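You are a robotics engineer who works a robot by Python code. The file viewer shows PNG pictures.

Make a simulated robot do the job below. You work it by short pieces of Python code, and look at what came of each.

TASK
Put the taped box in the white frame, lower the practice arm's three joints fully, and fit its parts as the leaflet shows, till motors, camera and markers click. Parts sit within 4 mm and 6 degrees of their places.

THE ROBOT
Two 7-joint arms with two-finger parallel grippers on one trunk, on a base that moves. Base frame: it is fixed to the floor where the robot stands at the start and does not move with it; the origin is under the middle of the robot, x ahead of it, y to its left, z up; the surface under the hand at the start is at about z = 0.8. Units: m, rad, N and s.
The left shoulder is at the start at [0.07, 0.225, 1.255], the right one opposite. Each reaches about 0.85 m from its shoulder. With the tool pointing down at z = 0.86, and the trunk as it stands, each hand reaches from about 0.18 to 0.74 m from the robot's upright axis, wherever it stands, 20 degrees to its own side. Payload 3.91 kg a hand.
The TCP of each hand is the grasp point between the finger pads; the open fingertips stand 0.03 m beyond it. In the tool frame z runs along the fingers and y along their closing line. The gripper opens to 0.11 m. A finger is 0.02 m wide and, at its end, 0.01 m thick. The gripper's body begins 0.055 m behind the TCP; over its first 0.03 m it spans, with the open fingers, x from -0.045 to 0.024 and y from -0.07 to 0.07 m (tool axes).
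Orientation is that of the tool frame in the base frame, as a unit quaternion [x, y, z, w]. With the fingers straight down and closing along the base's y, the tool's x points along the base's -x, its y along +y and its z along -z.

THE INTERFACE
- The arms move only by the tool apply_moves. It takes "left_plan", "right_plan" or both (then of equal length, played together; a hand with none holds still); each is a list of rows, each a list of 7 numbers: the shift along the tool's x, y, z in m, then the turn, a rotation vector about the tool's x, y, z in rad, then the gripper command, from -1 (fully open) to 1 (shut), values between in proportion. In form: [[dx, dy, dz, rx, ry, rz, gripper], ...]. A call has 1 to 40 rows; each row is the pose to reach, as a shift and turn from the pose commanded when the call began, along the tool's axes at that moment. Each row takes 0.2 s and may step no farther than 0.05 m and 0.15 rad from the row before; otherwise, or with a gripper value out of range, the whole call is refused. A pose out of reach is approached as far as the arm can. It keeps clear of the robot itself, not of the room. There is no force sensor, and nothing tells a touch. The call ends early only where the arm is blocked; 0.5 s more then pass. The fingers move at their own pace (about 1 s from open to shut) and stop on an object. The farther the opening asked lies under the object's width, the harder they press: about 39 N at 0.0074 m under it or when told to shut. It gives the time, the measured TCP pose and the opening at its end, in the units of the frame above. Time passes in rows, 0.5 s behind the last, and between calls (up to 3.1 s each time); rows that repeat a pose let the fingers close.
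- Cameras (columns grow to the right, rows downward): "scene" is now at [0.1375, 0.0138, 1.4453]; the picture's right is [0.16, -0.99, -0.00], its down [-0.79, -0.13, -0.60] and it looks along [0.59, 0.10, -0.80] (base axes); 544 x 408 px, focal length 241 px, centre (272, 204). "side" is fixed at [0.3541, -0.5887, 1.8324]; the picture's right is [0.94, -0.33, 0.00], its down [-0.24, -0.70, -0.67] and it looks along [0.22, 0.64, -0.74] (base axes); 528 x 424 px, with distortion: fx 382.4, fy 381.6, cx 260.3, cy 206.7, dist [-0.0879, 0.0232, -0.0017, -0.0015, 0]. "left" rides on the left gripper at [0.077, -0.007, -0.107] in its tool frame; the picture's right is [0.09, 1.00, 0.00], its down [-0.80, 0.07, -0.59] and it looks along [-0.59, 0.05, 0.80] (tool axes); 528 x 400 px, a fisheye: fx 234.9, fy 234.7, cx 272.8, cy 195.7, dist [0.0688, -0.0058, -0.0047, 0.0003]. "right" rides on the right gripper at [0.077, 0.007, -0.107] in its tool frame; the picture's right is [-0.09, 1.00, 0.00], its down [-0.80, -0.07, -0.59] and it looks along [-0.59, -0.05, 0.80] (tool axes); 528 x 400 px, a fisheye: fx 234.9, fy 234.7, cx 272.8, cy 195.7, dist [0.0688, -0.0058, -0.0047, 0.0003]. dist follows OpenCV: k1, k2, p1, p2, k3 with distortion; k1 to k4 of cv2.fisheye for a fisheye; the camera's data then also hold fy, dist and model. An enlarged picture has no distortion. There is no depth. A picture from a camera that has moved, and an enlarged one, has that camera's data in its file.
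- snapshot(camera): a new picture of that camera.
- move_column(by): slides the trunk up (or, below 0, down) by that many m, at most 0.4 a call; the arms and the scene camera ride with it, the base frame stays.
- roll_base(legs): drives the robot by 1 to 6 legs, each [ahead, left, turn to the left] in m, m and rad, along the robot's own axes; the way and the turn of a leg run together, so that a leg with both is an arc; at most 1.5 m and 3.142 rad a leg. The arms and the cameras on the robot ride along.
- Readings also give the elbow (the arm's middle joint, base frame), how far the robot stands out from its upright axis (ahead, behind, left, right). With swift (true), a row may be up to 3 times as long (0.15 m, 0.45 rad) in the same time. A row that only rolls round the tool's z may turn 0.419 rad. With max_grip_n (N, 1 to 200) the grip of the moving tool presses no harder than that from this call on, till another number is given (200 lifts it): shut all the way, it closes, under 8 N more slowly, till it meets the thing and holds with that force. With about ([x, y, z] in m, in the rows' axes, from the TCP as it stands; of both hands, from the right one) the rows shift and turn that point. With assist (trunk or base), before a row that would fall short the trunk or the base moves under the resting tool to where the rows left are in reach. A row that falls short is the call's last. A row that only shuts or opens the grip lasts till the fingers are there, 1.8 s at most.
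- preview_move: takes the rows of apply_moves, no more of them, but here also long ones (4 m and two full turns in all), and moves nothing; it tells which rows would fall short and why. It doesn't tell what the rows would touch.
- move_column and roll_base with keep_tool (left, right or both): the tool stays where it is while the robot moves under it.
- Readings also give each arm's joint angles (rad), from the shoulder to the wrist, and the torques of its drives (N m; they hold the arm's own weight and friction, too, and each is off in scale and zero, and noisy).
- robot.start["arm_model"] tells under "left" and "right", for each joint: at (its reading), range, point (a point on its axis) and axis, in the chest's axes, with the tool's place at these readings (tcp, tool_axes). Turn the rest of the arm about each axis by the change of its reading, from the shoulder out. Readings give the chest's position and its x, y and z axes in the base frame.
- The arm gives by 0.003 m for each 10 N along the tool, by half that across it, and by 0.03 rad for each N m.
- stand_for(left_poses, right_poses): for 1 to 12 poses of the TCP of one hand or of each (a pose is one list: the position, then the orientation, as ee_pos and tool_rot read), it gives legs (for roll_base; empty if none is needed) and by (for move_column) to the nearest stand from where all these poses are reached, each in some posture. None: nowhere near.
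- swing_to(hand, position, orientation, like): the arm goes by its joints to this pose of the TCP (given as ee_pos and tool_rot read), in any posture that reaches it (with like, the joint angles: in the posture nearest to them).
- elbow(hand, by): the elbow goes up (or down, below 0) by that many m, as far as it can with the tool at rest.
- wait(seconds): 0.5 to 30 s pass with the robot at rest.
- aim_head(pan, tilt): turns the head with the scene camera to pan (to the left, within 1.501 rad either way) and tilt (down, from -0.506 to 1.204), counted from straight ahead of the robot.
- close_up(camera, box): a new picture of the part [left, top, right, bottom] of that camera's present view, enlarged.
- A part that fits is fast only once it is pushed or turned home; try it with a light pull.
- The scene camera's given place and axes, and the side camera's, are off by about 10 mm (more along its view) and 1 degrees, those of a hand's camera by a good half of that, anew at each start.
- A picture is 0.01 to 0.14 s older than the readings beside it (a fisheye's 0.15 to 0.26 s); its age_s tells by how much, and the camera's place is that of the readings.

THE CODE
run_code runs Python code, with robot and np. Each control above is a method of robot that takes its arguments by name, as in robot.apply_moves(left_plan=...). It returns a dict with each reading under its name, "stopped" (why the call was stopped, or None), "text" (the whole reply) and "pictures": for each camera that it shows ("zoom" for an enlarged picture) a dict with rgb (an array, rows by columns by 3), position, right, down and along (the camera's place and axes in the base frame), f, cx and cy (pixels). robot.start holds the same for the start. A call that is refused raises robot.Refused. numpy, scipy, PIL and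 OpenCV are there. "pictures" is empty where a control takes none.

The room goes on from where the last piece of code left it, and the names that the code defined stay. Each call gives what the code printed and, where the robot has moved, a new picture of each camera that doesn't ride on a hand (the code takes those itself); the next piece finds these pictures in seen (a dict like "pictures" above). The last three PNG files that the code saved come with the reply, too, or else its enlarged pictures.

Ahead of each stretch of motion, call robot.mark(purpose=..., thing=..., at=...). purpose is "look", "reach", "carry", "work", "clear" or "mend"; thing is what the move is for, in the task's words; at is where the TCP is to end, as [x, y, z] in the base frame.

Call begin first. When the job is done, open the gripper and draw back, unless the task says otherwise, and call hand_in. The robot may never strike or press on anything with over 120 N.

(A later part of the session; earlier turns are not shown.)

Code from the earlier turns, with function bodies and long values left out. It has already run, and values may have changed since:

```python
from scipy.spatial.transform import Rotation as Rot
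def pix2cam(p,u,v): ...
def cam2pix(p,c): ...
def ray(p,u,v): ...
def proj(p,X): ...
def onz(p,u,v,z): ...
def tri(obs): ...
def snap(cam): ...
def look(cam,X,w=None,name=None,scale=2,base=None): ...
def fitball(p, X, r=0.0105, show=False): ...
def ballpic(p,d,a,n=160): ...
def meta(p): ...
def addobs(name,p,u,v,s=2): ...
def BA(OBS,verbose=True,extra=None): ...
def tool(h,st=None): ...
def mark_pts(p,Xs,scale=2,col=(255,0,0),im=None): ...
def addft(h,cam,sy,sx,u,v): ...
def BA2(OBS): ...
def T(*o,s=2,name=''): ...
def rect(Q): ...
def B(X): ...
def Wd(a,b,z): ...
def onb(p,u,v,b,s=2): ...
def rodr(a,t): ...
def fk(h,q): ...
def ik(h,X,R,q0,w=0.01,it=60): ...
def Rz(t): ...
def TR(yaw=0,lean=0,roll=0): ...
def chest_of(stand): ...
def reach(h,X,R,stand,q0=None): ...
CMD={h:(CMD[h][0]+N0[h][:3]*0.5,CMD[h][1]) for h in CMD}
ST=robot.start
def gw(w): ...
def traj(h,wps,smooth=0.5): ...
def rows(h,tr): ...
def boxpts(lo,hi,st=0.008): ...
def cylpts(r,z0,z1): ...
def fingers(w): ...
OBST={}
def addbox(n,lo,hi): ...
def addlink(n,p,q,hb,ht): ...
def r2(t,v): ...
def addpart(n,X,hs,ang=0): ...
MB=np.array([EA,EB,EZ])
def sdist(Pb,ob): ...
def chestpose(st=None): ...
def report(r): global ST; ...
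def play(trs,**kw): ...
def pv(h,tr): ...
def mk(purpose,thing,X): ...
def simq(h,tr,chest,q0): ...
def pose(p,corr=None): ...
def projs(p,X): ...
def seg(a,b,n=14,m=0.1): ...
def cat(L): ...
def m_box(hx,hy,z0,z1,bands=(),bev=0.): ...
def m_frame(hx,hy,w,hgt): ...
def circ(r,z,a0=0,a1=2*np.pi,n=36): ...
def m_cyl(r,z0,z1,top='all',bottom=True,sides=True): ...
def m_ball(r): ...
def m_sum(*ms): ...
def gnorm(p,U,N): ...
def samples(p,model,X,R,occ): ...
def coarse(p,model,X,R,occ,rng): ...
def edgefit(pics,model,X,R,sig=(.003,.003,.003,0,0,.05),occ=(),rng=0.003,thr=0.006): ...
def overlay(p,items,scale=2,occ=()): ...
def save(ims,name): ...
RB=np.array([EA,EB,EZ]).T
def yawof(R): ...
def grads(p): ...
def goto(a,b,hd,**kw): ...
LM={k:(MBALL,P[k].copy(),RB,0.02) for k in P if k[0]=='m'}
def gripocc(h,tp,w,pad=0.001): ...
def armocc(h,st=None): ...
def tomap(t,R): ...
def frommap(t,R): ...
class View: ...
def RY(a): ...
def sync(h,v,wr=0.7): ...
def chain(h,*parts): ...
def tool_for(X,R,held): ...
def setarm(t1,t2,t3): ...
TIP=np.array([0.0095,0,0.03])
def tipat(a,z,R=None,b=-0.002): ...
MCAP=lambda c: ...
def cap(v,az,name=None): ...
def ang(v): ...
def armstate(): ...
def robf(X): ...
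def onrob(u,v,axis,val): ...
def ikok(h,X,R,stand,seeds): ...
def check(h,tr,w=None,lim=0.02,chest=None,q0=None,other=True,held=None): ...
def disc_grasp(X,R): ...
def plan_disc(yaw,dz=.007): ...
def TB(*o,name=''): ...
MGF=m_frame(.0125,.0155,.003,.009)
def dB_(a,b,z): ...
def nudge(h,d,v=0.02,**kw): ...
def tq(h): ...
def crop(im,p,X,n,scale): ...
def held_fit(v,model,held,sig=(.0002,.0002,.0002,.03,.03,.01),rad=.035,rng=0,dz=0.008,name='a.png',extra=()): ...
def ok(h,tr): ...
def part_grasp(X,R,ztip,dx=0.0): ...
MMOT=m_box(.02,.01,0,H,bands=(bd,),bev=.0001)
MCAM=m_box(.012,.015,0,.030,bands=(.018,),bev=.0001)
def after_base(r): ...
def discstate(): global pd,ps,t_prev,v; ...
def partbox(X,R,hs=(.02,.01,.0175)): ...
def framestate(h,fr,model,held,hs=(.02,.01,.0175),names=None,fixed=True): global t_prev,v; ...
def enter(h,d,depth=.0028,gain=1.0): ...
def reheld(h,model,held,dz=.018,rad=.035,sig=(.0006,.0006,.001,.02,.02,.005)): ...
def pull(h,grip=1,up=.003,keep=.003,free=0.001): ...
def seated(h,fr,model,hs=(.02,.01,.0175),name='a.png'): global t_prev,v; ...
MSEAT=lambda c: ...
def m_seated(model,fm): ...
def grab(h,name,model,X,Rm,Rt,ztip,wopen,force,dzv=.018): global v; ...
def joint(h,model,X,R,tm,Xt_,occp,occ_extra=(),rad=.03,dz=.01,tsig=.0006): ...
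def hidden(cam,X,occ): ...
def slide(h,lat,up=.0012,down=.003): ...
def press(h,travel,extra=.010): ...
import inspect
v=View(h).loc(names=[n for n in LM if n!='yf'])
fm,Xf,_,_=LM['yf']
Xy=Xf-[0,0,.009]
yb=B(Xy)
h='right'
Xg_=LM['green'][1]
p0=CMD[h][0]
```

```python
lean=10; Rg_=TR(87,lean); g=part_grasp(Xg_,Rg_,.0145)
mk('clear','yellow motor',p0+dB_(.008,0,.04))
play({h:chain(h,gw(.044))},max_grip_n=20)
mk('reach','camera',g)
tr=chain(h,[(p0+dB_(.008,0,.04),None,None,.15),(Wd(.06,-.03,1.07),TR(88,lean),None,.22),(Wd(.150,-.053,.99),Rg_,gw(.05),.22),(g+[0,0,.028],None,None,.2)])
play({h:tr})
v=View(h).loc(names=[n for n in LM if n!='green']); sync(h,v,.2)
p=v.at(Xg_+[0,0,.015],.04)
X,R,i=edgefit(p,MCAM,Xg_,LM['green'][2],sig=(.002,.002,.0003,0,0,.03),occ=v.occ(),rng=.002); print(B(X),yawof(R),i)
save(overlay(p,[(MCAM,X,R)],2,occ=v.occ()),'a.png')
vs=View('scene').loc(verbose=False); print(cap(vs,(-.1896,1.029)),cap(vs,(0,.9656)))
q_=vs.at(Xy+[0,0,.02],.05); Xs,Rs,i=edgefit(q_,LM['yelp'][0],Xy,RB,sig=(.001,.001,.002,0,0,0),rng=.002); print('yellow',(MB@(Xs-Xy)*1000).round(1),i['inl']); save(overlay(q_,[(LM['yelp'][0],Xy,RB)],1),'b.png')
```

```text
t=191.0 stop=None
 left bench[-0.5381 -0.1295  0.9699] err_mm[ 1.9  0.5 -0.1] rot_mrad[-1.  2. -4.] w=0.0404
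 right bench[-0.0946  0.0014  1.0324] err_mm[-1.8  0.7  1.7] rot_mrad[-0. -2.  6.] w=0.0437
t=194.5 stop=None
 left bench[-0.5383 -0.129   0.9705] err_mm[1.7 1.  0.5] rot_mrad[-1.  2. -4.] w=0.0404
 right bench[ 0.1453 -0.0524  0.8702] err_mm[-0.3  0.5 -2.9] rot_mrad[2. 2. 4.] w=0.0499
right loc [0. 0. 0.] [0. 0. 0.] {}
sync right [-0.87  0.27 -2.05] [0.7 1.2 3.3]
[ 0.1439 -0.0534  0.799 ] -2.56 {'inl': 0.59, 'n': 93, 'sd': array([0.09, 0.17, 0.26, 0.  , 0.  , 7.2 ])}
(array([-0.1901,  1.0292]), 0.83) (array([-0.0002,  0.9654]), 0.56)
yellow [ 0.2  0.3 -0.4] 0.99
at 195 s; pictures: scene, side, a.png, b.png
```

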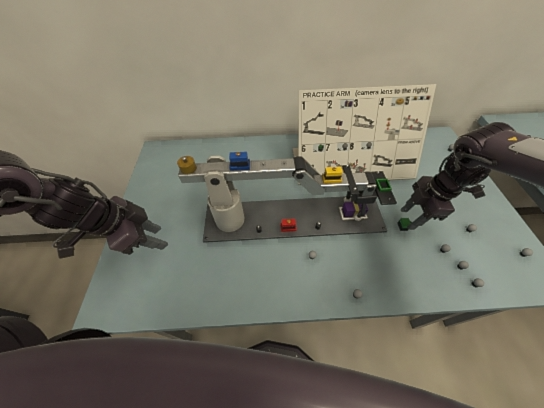

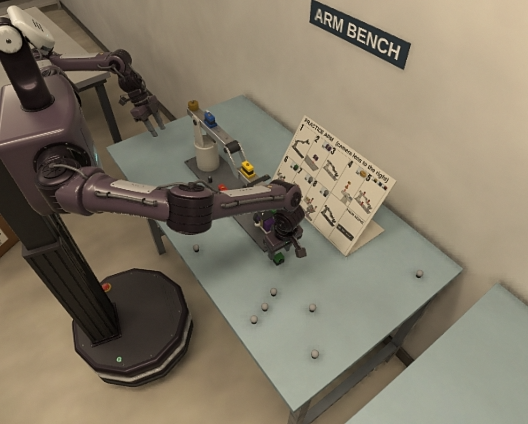

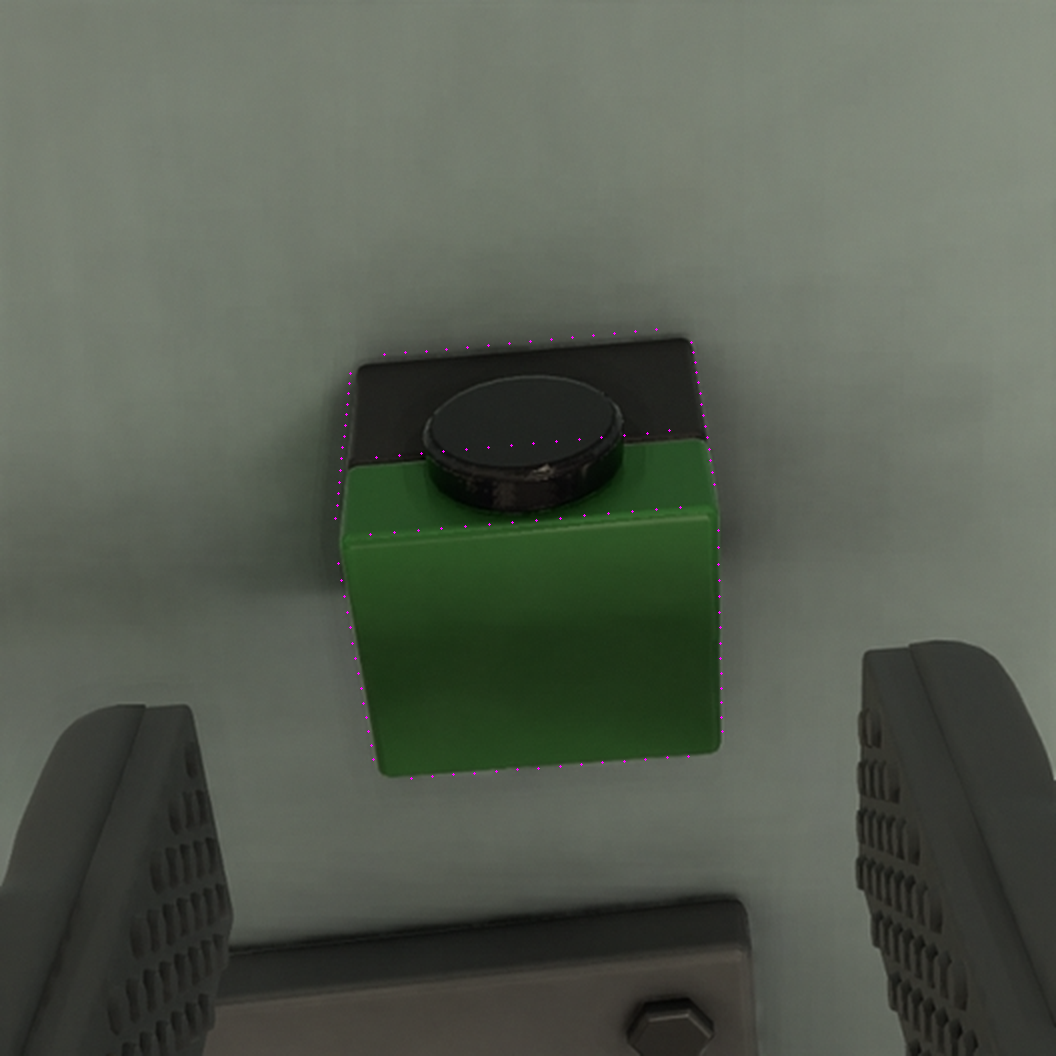

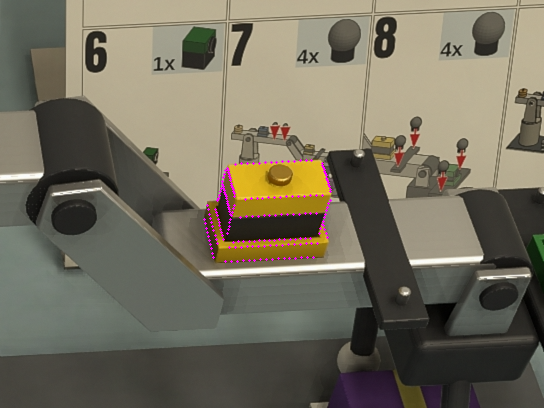

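```python
import itertools
ps=[p,vs.at(Xg_+[0,0,.015],.035),View('side').at(Xg_+[0,0,.015],.035)]
g_occ=gripocc(h,v.tool(),ST[h+'_grip_width'])
res=[]
for hx,H,bd in itertools.product((.011,.0115,.012),(.027,.028,.029,.030),(.016,.017,.018)):
    m=m_box(hx,.015,0,H,bands=(bd,),bev=.0003)
    X_,R_,i=edgefit(p,m,X,R,sig=(.001,.001,.002,0,0,.03),occ=v.occ(),rng=0)
    res.append((i['inl'],hx,H,bd,B(X_),yawof(R_)))
for r_ in sorted(res,key=lambda x:-x[0])[:8]: print(r_)
save([crop(overlay(q_,[(MCAM,Xg_,LM['green'][2])],3),q_,Xg_+[0,0,.015],260,3) for q_ in ps[1:]],'b.png')
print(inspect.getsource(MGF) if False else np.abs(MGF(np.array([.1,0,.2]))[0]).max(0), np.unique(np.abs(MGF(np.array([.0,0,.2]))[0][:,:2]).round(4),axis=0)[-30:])
```

```text
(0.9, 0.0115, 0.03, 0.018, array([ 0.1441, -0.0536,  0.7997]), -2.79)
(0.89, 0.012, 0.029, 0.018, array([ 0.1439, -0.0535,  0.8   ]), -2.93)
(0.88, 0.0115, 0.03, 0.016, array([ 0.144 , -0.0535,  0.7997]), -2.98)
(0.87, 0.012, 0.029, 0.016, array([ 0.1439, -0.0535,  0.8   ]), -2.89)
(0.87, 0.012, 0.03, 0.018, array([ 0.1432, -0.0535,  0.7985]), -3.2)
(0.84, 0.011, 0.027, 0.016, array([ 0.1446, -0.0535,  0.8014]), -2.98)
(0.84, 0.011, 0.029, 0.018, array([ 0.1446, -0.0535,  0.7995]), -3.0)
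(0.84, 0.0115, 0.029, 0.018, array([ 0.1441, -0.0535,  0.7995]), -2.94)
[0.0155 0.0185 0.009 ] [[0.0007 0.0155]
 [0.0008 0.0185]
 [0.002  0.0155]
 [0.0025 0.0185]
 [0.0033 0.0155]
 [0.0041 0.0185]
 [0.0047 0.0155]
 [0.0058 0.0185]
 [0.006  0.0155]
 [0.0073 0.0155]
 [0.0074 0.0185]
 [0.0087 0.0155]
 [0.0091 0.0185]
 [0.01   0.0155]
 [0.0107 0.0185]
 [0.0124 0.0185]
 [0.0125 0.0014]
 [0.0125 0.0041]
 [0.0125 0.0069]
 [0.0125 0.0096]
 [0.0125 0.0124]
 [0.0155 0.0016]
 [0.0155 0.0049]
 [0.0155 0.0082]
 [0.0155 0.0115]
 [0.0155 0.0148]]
at 195 s; pictures: b.png
```

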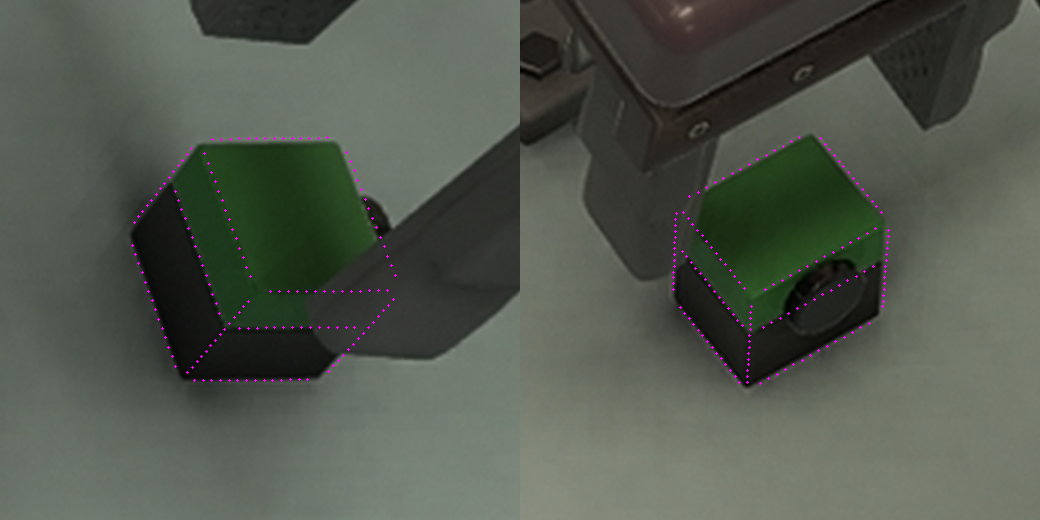

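```python
res=[]
for H,bd,bev in itertools.product((.028,.029,.030),(.017,.018),(.0002,.0005)):
    m=m_box(.012,.015,0,H,bands=(bd,),bev=bev); s=[]
    for q_,oc in zip(ps,(v.occ(),g_occ,g_occ)):
        X_,R_,i=edgefit(q_,m,X,R,sig=(.001,.001,.001,0,0,.01),occ=oc,rng=0); s.append(i['inl'])
    res.append((round(sum(s),2),s,H,bd,bev))
for r_ in sorted(res,key=lambda x:-x[0])[:5]: print(r_)
```

```text
(2.86, [0.89, 0.99, 0.98], 0.029, 0.018, 0.0002)
(2.85, [0.87, 1.0, 0.98], 0.03, 0.018, 0.0005)
(2.82, [0.9, 0.98, 0.94], 0.029, 0.018, 0.0005)
(2.79, [0.84, 1.0, 0.95], 0.029, 0.017, 0.0002)
(2.78, [0.81, 1.0, 0.97], 0.03, 0.018, 0.0002)
at 195 s; pictures: none, as the robot has not moved
```

```python
MCAM=m_box(.012,.015,0,.0296,bands=(.018,),bev=.0004); HSC=(.012,.015,.015)
X,R,i=edgefit(p,MCAM,X,R,sig=(.001,.001,.001,0,0,.03),occ=v.occ(),rng=0); print(B(X),yawof(R),i['inl'])
Rg_=TR(90+yawof(R),10)
HELDR=grab(h,'green',MCAM,X,R,Rg_,.0145,.044,60)
print(HELDR[0], np.degrees(Rot.from_matrix(HELDR[1]).as_rotvec()))
```

```text
[ 0.144  -0.0535  0.8   ] -3.07 0.91
t=196.9 stop=None
 left bench[-0.5383 -0.129   0.9705] err_mm[1.7 1.  0.5] rot_mrad[-1.  2. -4.] w=0.0404
 right bench[ 0.1445 -0.0526  0.8472] err_mm[-0.9  1.1  1.5] rot_mrad[5. 2. 5.] w=0.0289
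right loc [0. 0. 0.] [0. 0. 0.] {}
[ 0.1444 -0.0531  0.8002] -2.67 0.9 tip [ 0.1487 -0.0531  0.8156]
sync right [-0.77  0.55  1.1 ] [4.4 1.1 4. ]
[0.0079 0.0002 0.0459] [179.0972  -0.2368 -16.0641]
at 197 s; pictures: scene, side, a.png
```

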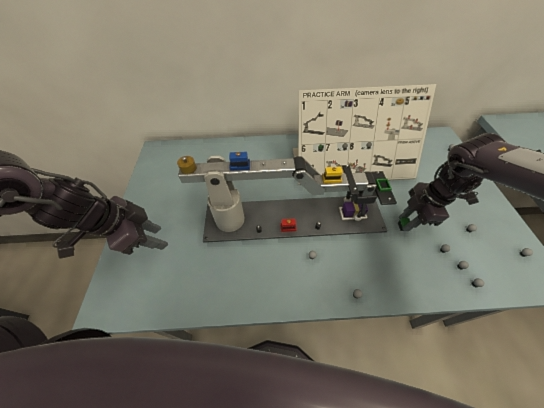

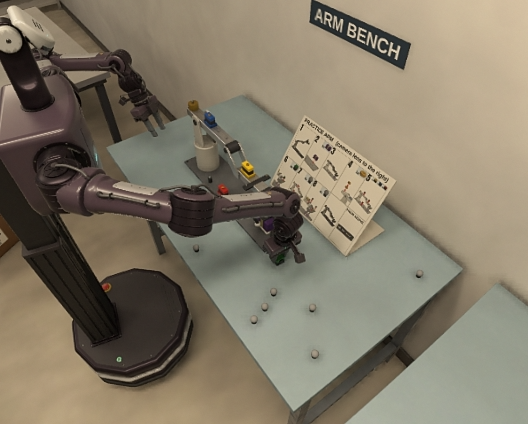

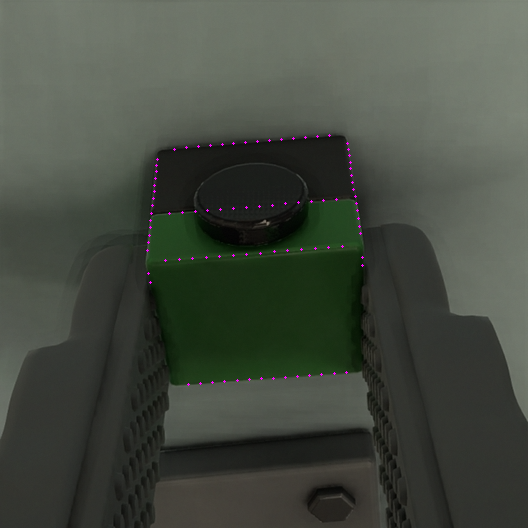

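```python
Xf=LM['gf'][1]; tp,Rp=tool_for(Xf+[0,0,.004],RB,HELDR); p0=CMD[h][0]
CAMPTS=np.array([HELDR[0]+HELDR[1]@np.array([x,y,z]) for x in(-.012,.016) for y in(-.015,.015) for z in(0,.03)])
tr=chain(h,[(p0+[0,0,.05],None,None,.15),(tp+dB_(.065,-.03,.005),Rp,None,.2),(tp+dB_(.015,-.005,.022),None,None,.15),(tp+[0,0,.012],None,None,.06),(tp,None,None,.03)])
q=check(h,tr,w=.03,held=CAMPTS); t_=ok(h,tr); print(t_)
if t_.startswith('every'):
    mk('carry','camera',tp-[0,0,.013]); play({h:tr})
    t_prev=tp.copy(); X,R,d=framestate(h,'gf',MCAM,HELDR,hs=HSC)
    dj,pics,X2,R2=joint(h,MCAM,X,R,LM['gf'][0],LM['gf'][1],[partbox(X,R,HSC)])
    print('tool-cmd',(MB@(v.tool()[0]-CMD[h][0])*1000).round(1))
```

```text
right 13 rows; ik err 0.0001 q [ 1.82  0.5  -2.06  1.1  -1.25  0.53  0.41] {'held-table': (0.0059, 0), 'held-camplate': (0.005, 12), 'fing-fore': (0.016, 10), 'held-fore': (0.0187, 12), 'held-hand': (0.0131, 12)}
every row is in reach
t=199.8 stop=None
 left bench[-0.5386 -0.129   0.9704] err_mm[1.4 1.  0.4] rot_mrad[-1.  2. -4.] w=0.0404
 right bench[ 0.0507 -0.0006  1.    ] err_mm[ 0.6 -1.   0.8] rot_mrad[ 2.  2. -6.] w=0.0289
right loc [0.25 0.48 0.19] [-1.6 -1.   0.3] {'m1': 0.04, 'm2': 0.02, 'hn': 0.09, 'hf': 0.06}
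moved [ 0.67 -0.96  1.05] torques [21.28 -1.45  7.41 -3.09  0.06  0.28 -0.13]
slip [0.15 0.12 0.35] tilt [ 0.69 -0.16] yaw -0.3 -0.01 inl 0.89 1.0 frame seen-map [ 0.03  0.38 -0.02]
HAND CAM part-frame [ 0.81 -1.3   5.41]
JOINT ['right', 'side', 'scene'] [-0.01 -0.94  3.92] 0.71 [0.09 0.11 0.13]
tool-cmd [ 0.7 -1.   1. ]
at 200 s; pictures: scene, side, a.png, b.png
```

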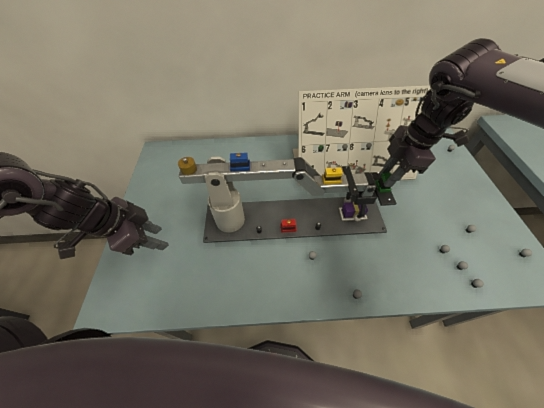

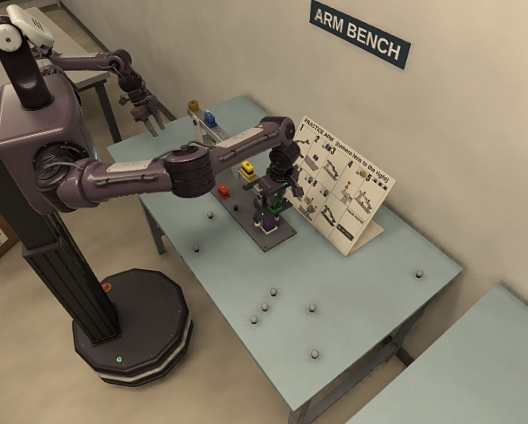

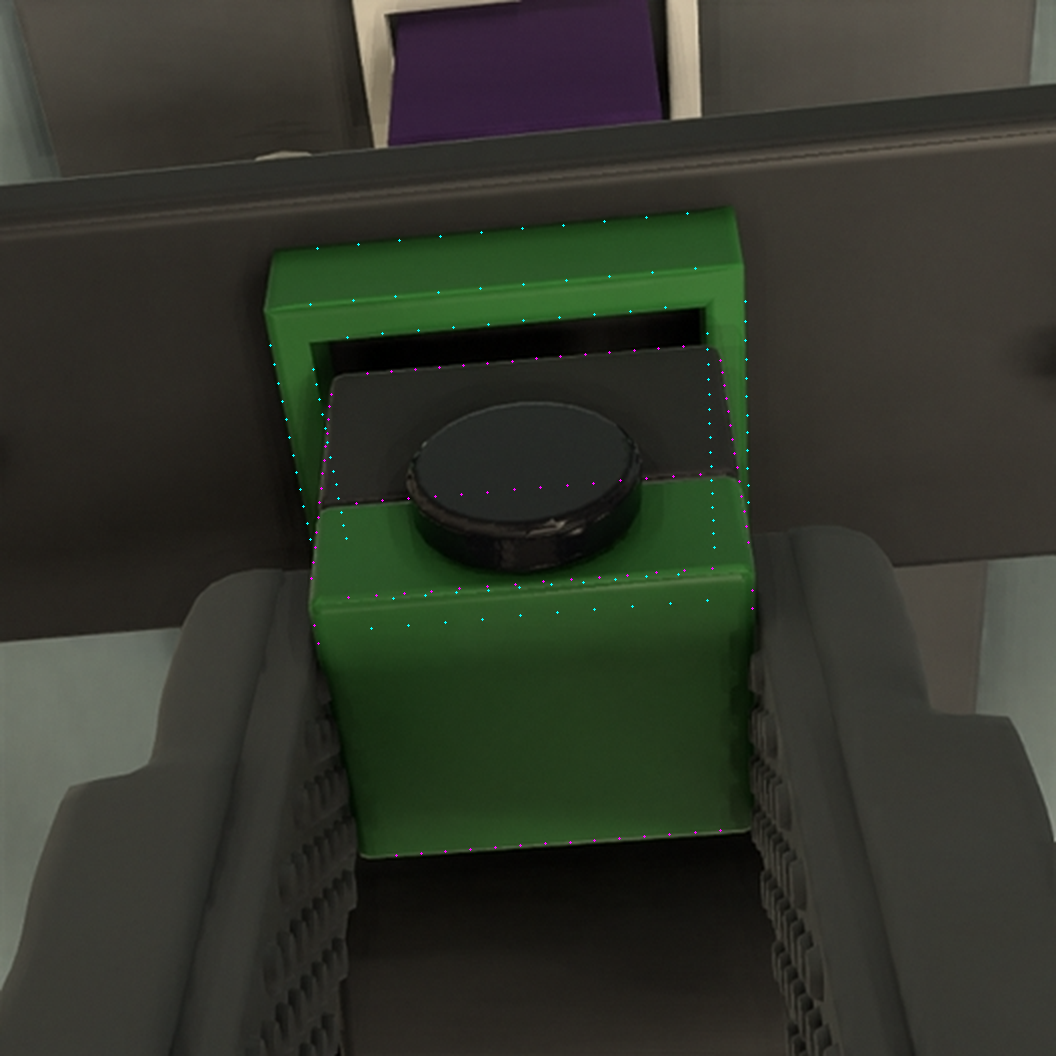

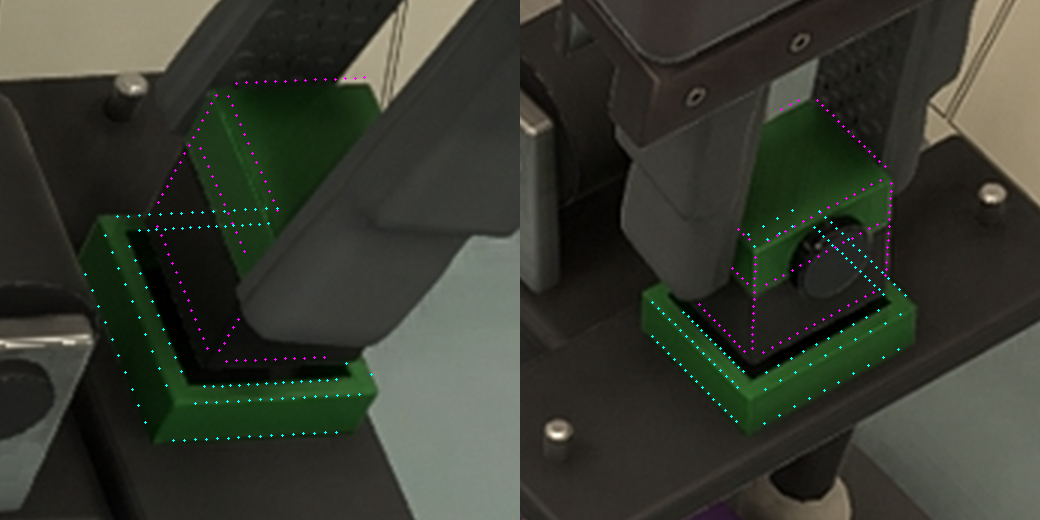

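```python
X3=X+dB_(-1.1e-3,0,-1.5e-3)
dj,pics,X2,R2=joint(h,MCAM,X3,R,LM['gf'][0],LM['gf'][1],[partbox(X3,R,HSC)])
g_=gripocc(h,v.tool(),ST[h+'_grip_width'])
save([crop(overlay(q_,[(MCAM,X2,R2),(MGF,Xf,RB)],3 if k else 1.5,occ=g_),q_,Xf+[0,0,.01],260,3 if k else 1.5) if k else None for k,q_ in enumerate(pics)][1:],'b.png')
save(overlay(pics[0],[(MCAM,X2,R2),(MGF,Xf,RB)],2,occ=v.occ()),'a.png')
print(np.degrees(RB.T@R2[:,2])[:2],yawof(R2))
```

```text
JOINT ['right', 'side', 'scene'] [-0.08 -0.92  3.81] 0.73 [0.09 0.11 0.12]
[ 0.426  -0.1491] -0.3
at 200 s; pictures: b.png, a.png
```

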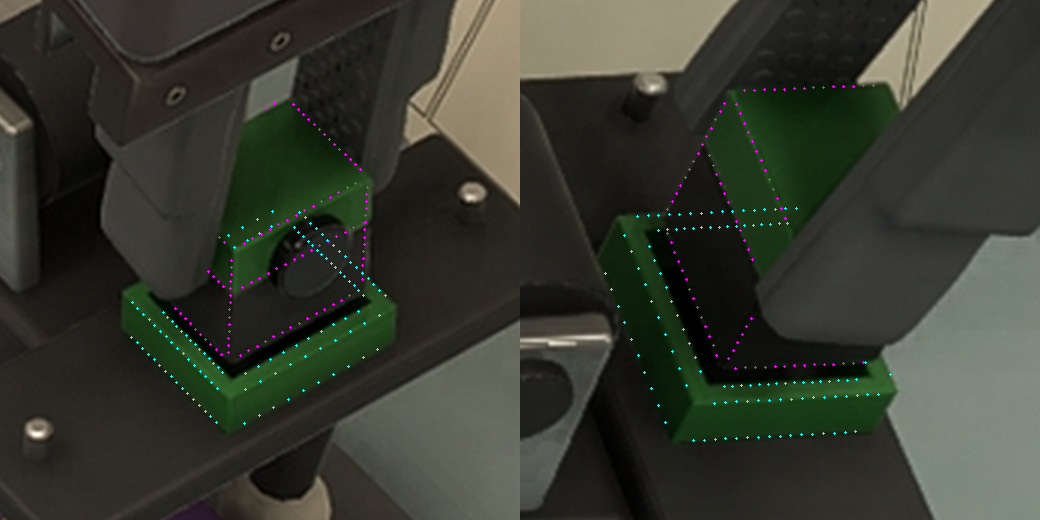

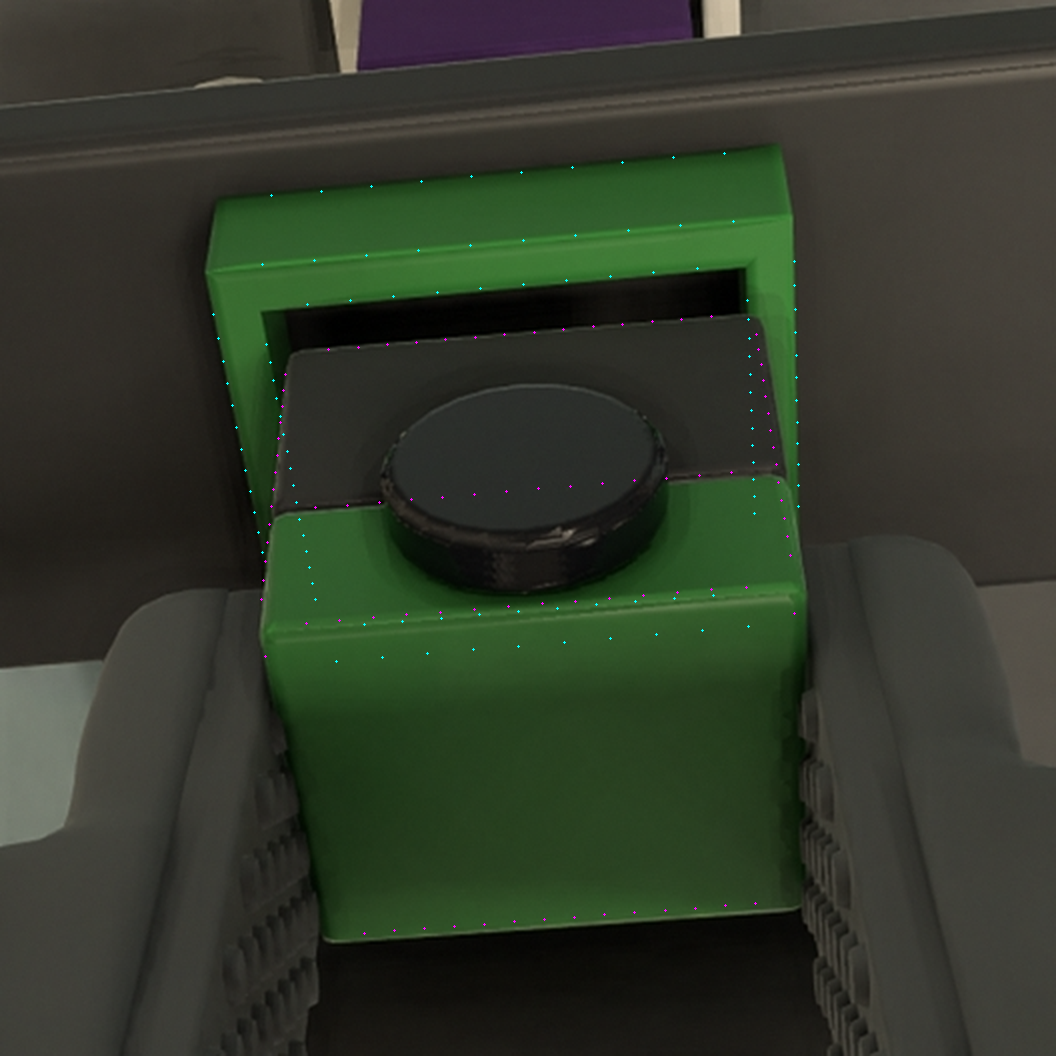

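```python
t,Rt=v.tool(); Xc=X+dB_(-.8e-3,0,-1.3e-3); HELDR=(Rt.T@(Xc-t),Rt.T@R)
nudge(h,(0,.0009,-.0028),.012)
X,R,d=framestate(h,'gf',MCAM,HELDR,hs=HSC)
dj,pics,X2,R2=joint(h,MCAM,X,R,LM['gf'][0],LM['gf'][1],[partbox(X,R,HSC)])
print('tool-cmd',(MB@(v.tool()[0]-CMD[h][0])*1000).round(1))
```

```text
t=200.9 stop=None
 left bench[-0.5387 -0.1289  0.9704] err_mm[1.3 1.1 0.4] rot_mrad[-1.  2. -4.] w=0.0404
 right bench[0.0504 0.0018 0.9974] err_mm[0.3 0.5 1. ] rot_mrad[ 2.  2. -6.] w=0.0289
right loc [1.15 0.41 0.79] [-1.7 -1.9  0.7] {'m1': 0.05, 'm2': 0.02, 'hn': 0.08, 'hf': 0.08}
moved [ 0.45  2.22 -2.76] torques [21.58 -0.93  7.34 -2.26  0.21  0.25 -0.1 ]
slip [ 0.12 -0.16  0.03] tilt [ 0.36 -0.29] yaw -0.36 0.01 inl 0.56 1.0 frame seen-map [-0.02  0.36 -0.02]
HAND CAM part-frame [0.62 0.8  1.38]
JOINT ['right', 'side', 'scene'] [0.43 0.8  1.  ] 0.59 [0.09 0.11 0.16]
tool-cmd [1.1 0.4 1.1]
at 201 s; pictures: scene, side, a.png, b.png
```

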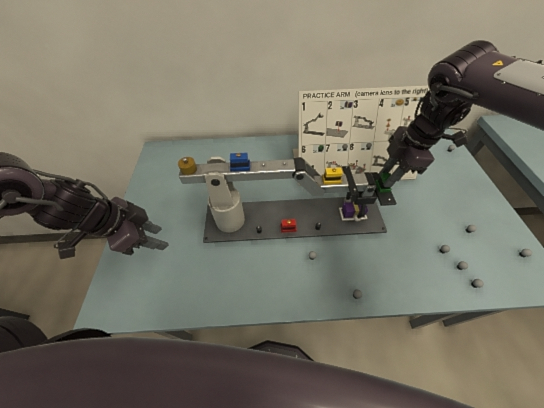

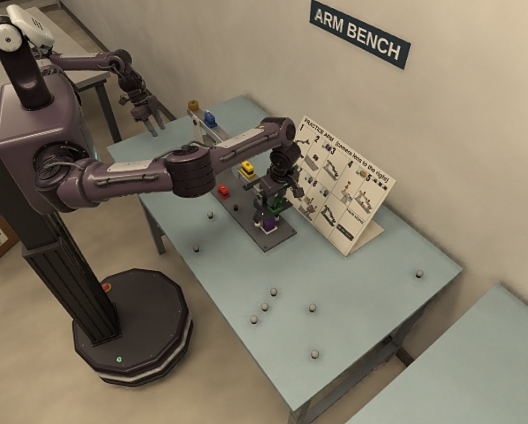

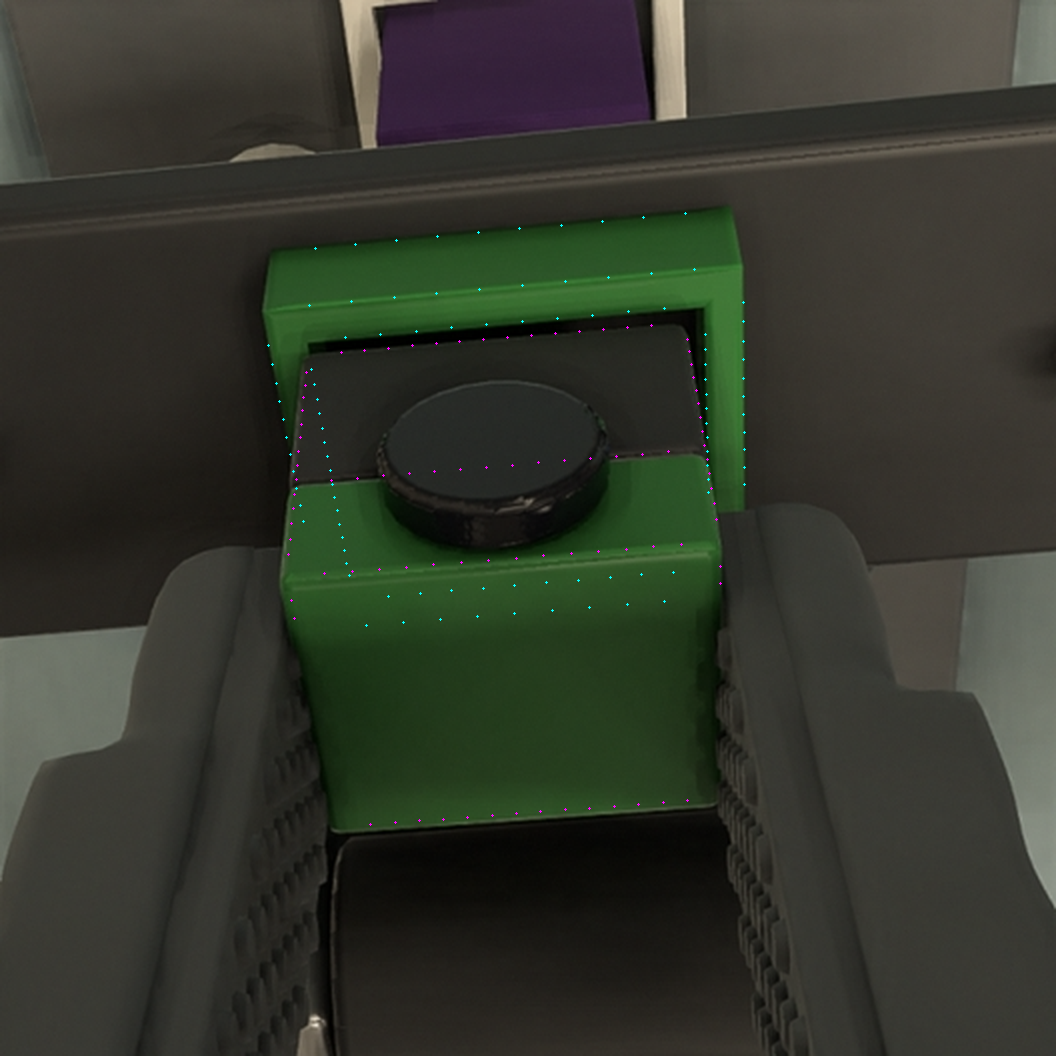

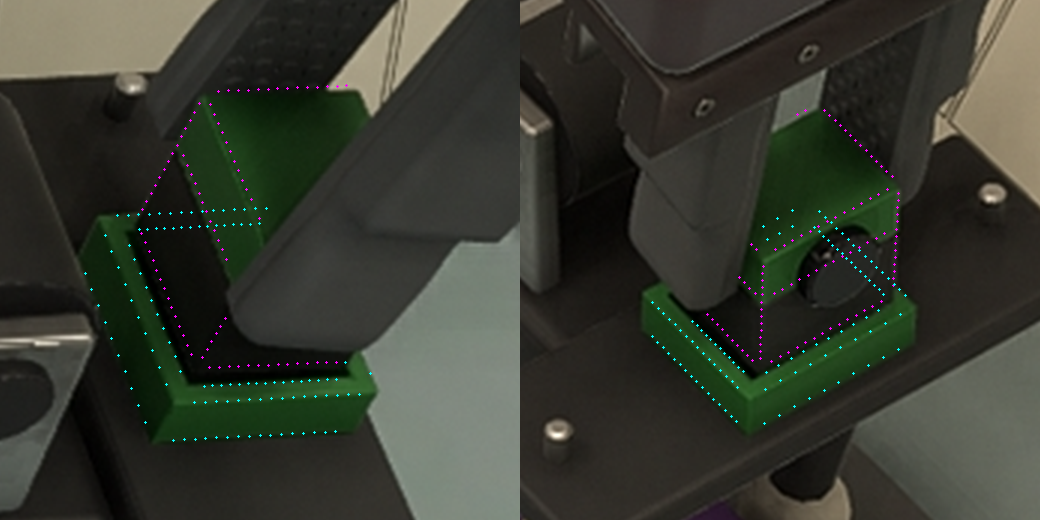

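```python
p0=CMD[h][0]; lat=dB_(-.0005,-.0009,0)
play({h:chain(h,[(p0+lat-[0,0,.0004],None,None,.005),(p0+lat-[0,0,.0033],None,None,.008)])})
X,R,d=framestate(h,'gf',MCAM,HELDR,hs=HSC)
print('tool-cmd',(MB@(v.tool()[0]-CMD[h][0])*1000).round(1))
```

```text
t=202.2 stop=None
 left bench[-0.5387 -0.1289  0.9704] err_mm[1.3 1.1 0.4] rot_mrad[-1.  2. -4.] w=0.0404
 right bench[ 0.0503 -0.0011  0.9952] err_mm[ 0.6 -1.5  2.1] rot_mrad[ 2.  2. -6.] w=0.0289
right loc [0.17 1.83 0.36] [-2.  -1.1  0.3] {'m1': 0.07, 'm2': 0.05, 'hn': 0.12, 'hf': 0.05}
moved [-0.32 -0.79 -2.56] torques [21.63 -0.83  7.71 -2.42  0.17  0.18 -0.13]
slip [ 0.14 -0.02  0.18] tilt [ 0.59 -0.35] yaw -0.29 -0.0 inl 0.58 1.0 frame seen-map [ 0.05  0.35 -0.01]
HAND CAM part-frame [ 0.25  0.15 -1.03]
tool-cmd [1.3 0.5 1.8]
at 202 s; pictures: scene, side, a.png, b.png
```

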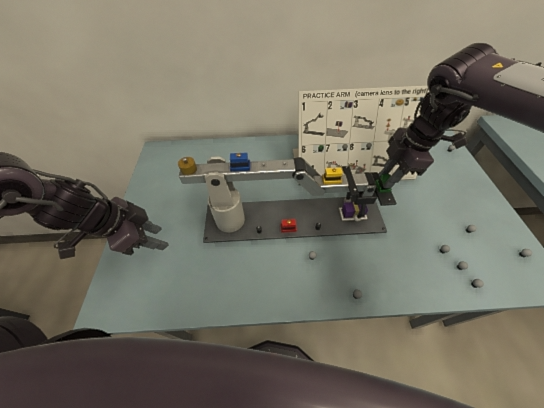

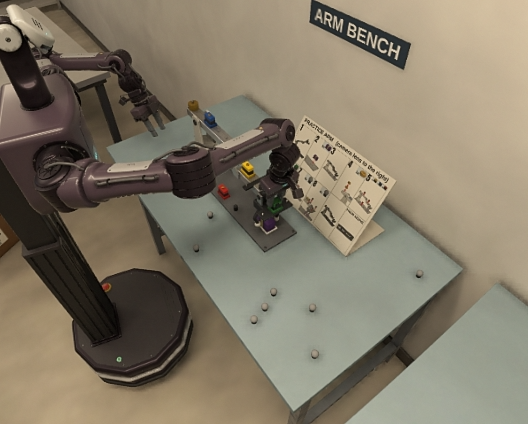

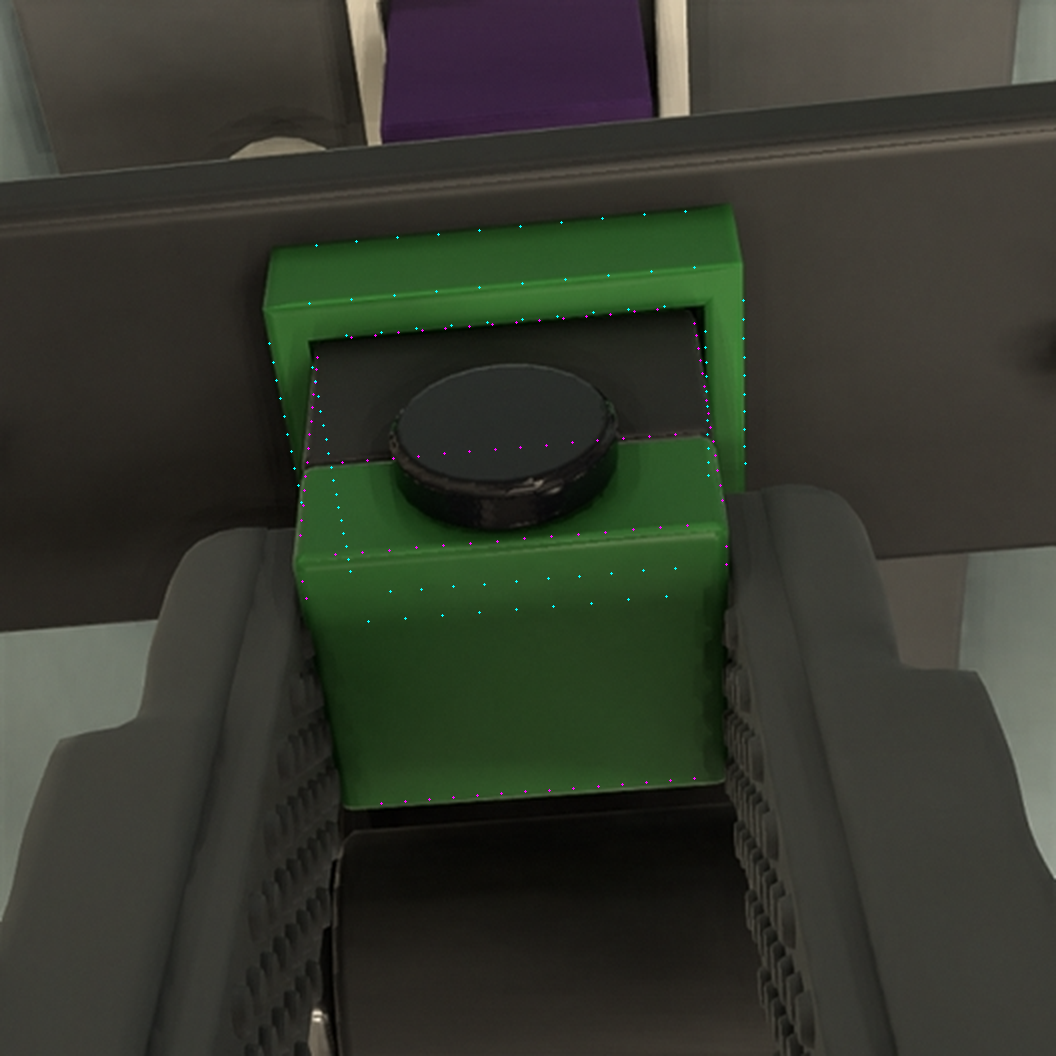

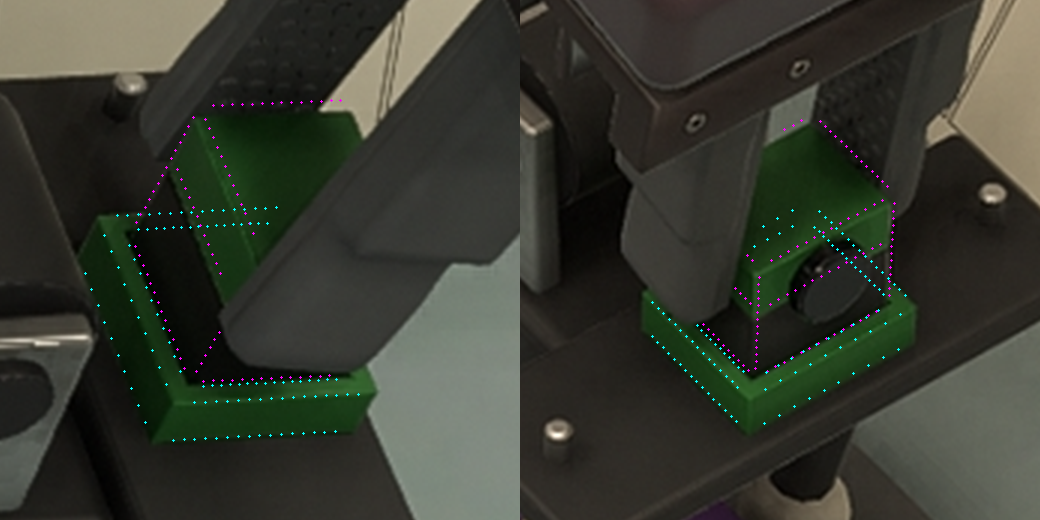

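```python
mk('work','camera',CMD[h][0]-[0,0,.0075])
press(h,.0072,extra=.012)
X,R,d=framestate(h,'gf',MCAM,HELDR,hs=HSC)
print('tool-cmd',(MB@(v.tool()[0]-CMD[h][0])*1000).round(1))
```

```text
t=204.3 stop=None
 left bench[-0.5398 -0.1306  0.9705] err_mm[ 0.2 -0.6  0.5] rot_mrad[ 3.  4. -3.] w=0.0404
 right bench[0.0496 0.0011 0.9874] err_mm[ 0.3  0.7 13.5] rot_mrad[ 1. -1. -7.] w=0.0289
right loc [ 0.78  0.31 -0.23] [-2.8 -0.6  1.6] {'m1': 0.02, 'm2': 0.05, 'hn': 0.09, 'hf': 0.07}
moved [-0.26 -0.22 -8.38] torques [ 8.37 -2.34  1.88 -0.33  0.49  0.05 -0.21]
slip [-0.2   0.03  0.51] tilt [1.24 0.11] yaw -0.4 -0.0 inl 0.78 0.87 frame seen-map [0.07 0.36 0.  ]
HAND CAM part-frame [-0.26 -0.07 -9.1 ]
tool-cmd [ 1.4  0.2 12.6]
at 204 s; pictures: scene, side, a.png, b.png
```

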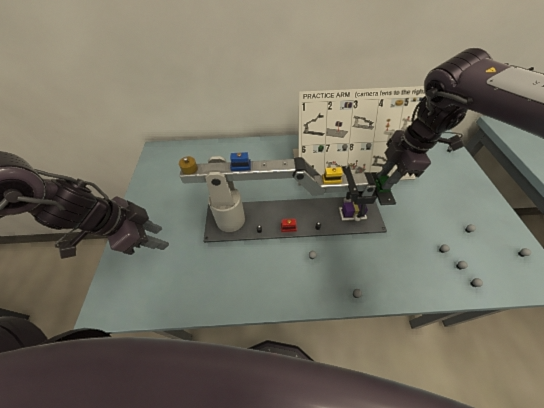

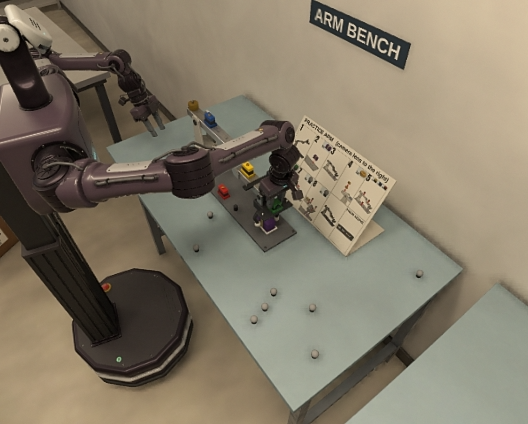

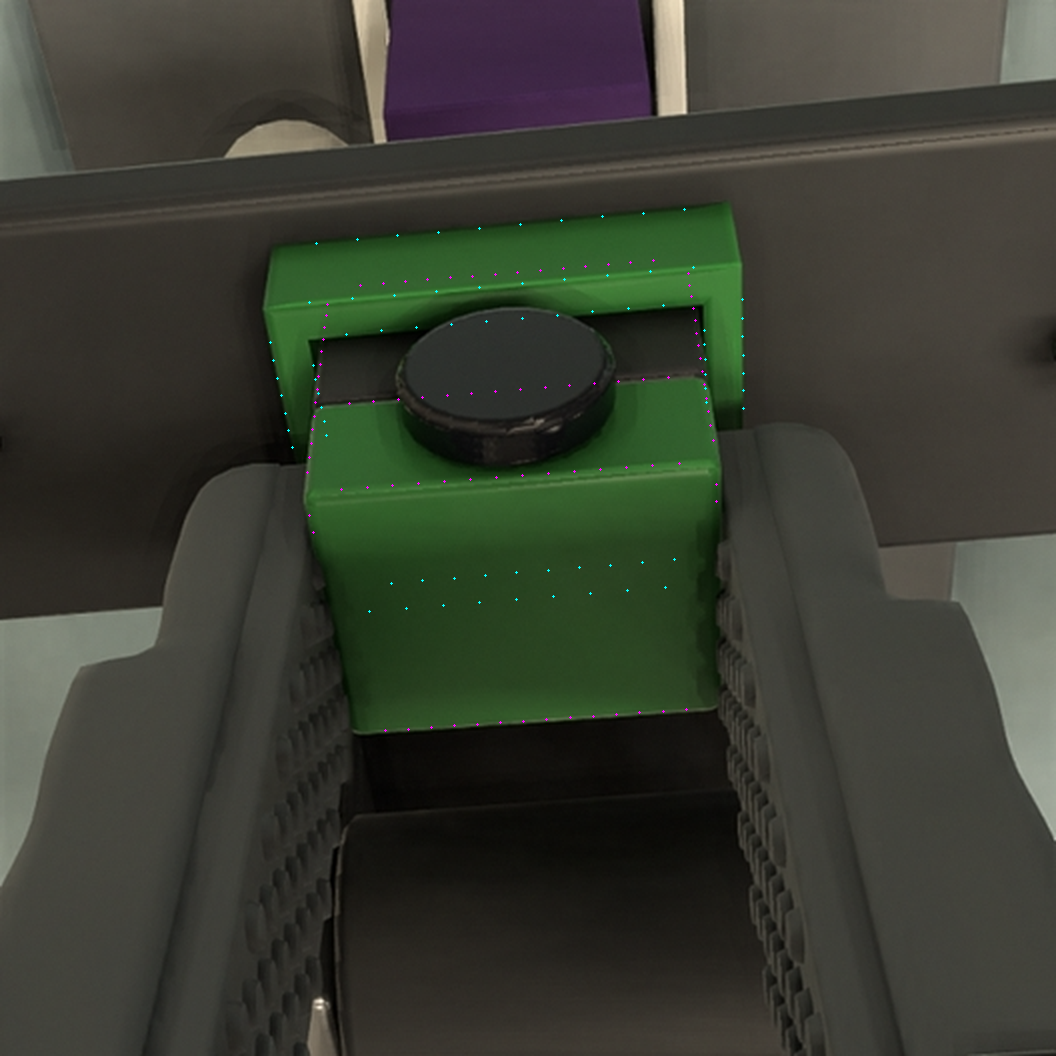

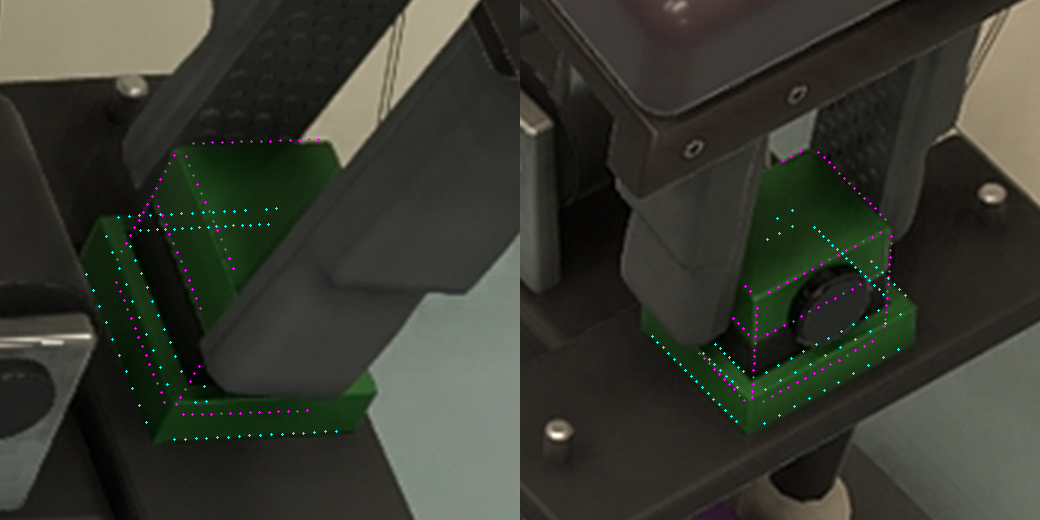

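```python
pull(h,grip=1,up=.003,keep=.003,free=.001)
X,R=seated(h,'gf',MCAM,HSC)
print('tool-cmd',(MB@(v.tool()[0]-CMD[h][0])*1000).round(1))
Xg,_,j=edgefit(v.at(Xf+[0,0,.012],.036),MGF,Xf,RB,sig=(.0002,.001,.001,0,0,.005),occ=v.occ()+[partbox(X,R,HSC)],rng=.0015); print((MB@(Xg-Xf)*1000).round(2))
```

```text
t=205.3 stop=None
 left bench[-0.5393 -0.1289  0.9706] err_mm[0.7 1.1 0.6] rot_mrad[ 1.  5. -0.] w=0.0404
 right bench[0.0497 0.0011 0.9874] err_mm[-0.4  0.5  4.9] rot_mrad[ 1. -1. -7.] w=0.0289
t=207.4 stop=None
 left bench[-0.5389 -0.1285  0.9705] err_mm[1.1 1.5 0.5] rot_mrad[ 1.  5. -0.] w=0.0404
 right bench[0.05   0.0011 0.9874] err_mm[-0.1  0.6 -1.1] rot_mrad[-2. -0. -7.] w=0.0300
hand moved [ 0.21  0.06 -0.7 ] [23.34 -0.38  8.12 -2.43 -0.21  0.24 -0.21]
part-frame [ 0.29 -0.08 -2.47] 0.77 0.86
tool-cmd [ 0.8  0.2 -2.7]
[-0.16  0.29 -0.22]
at 207 s; pictures: scene, side, a.png
```

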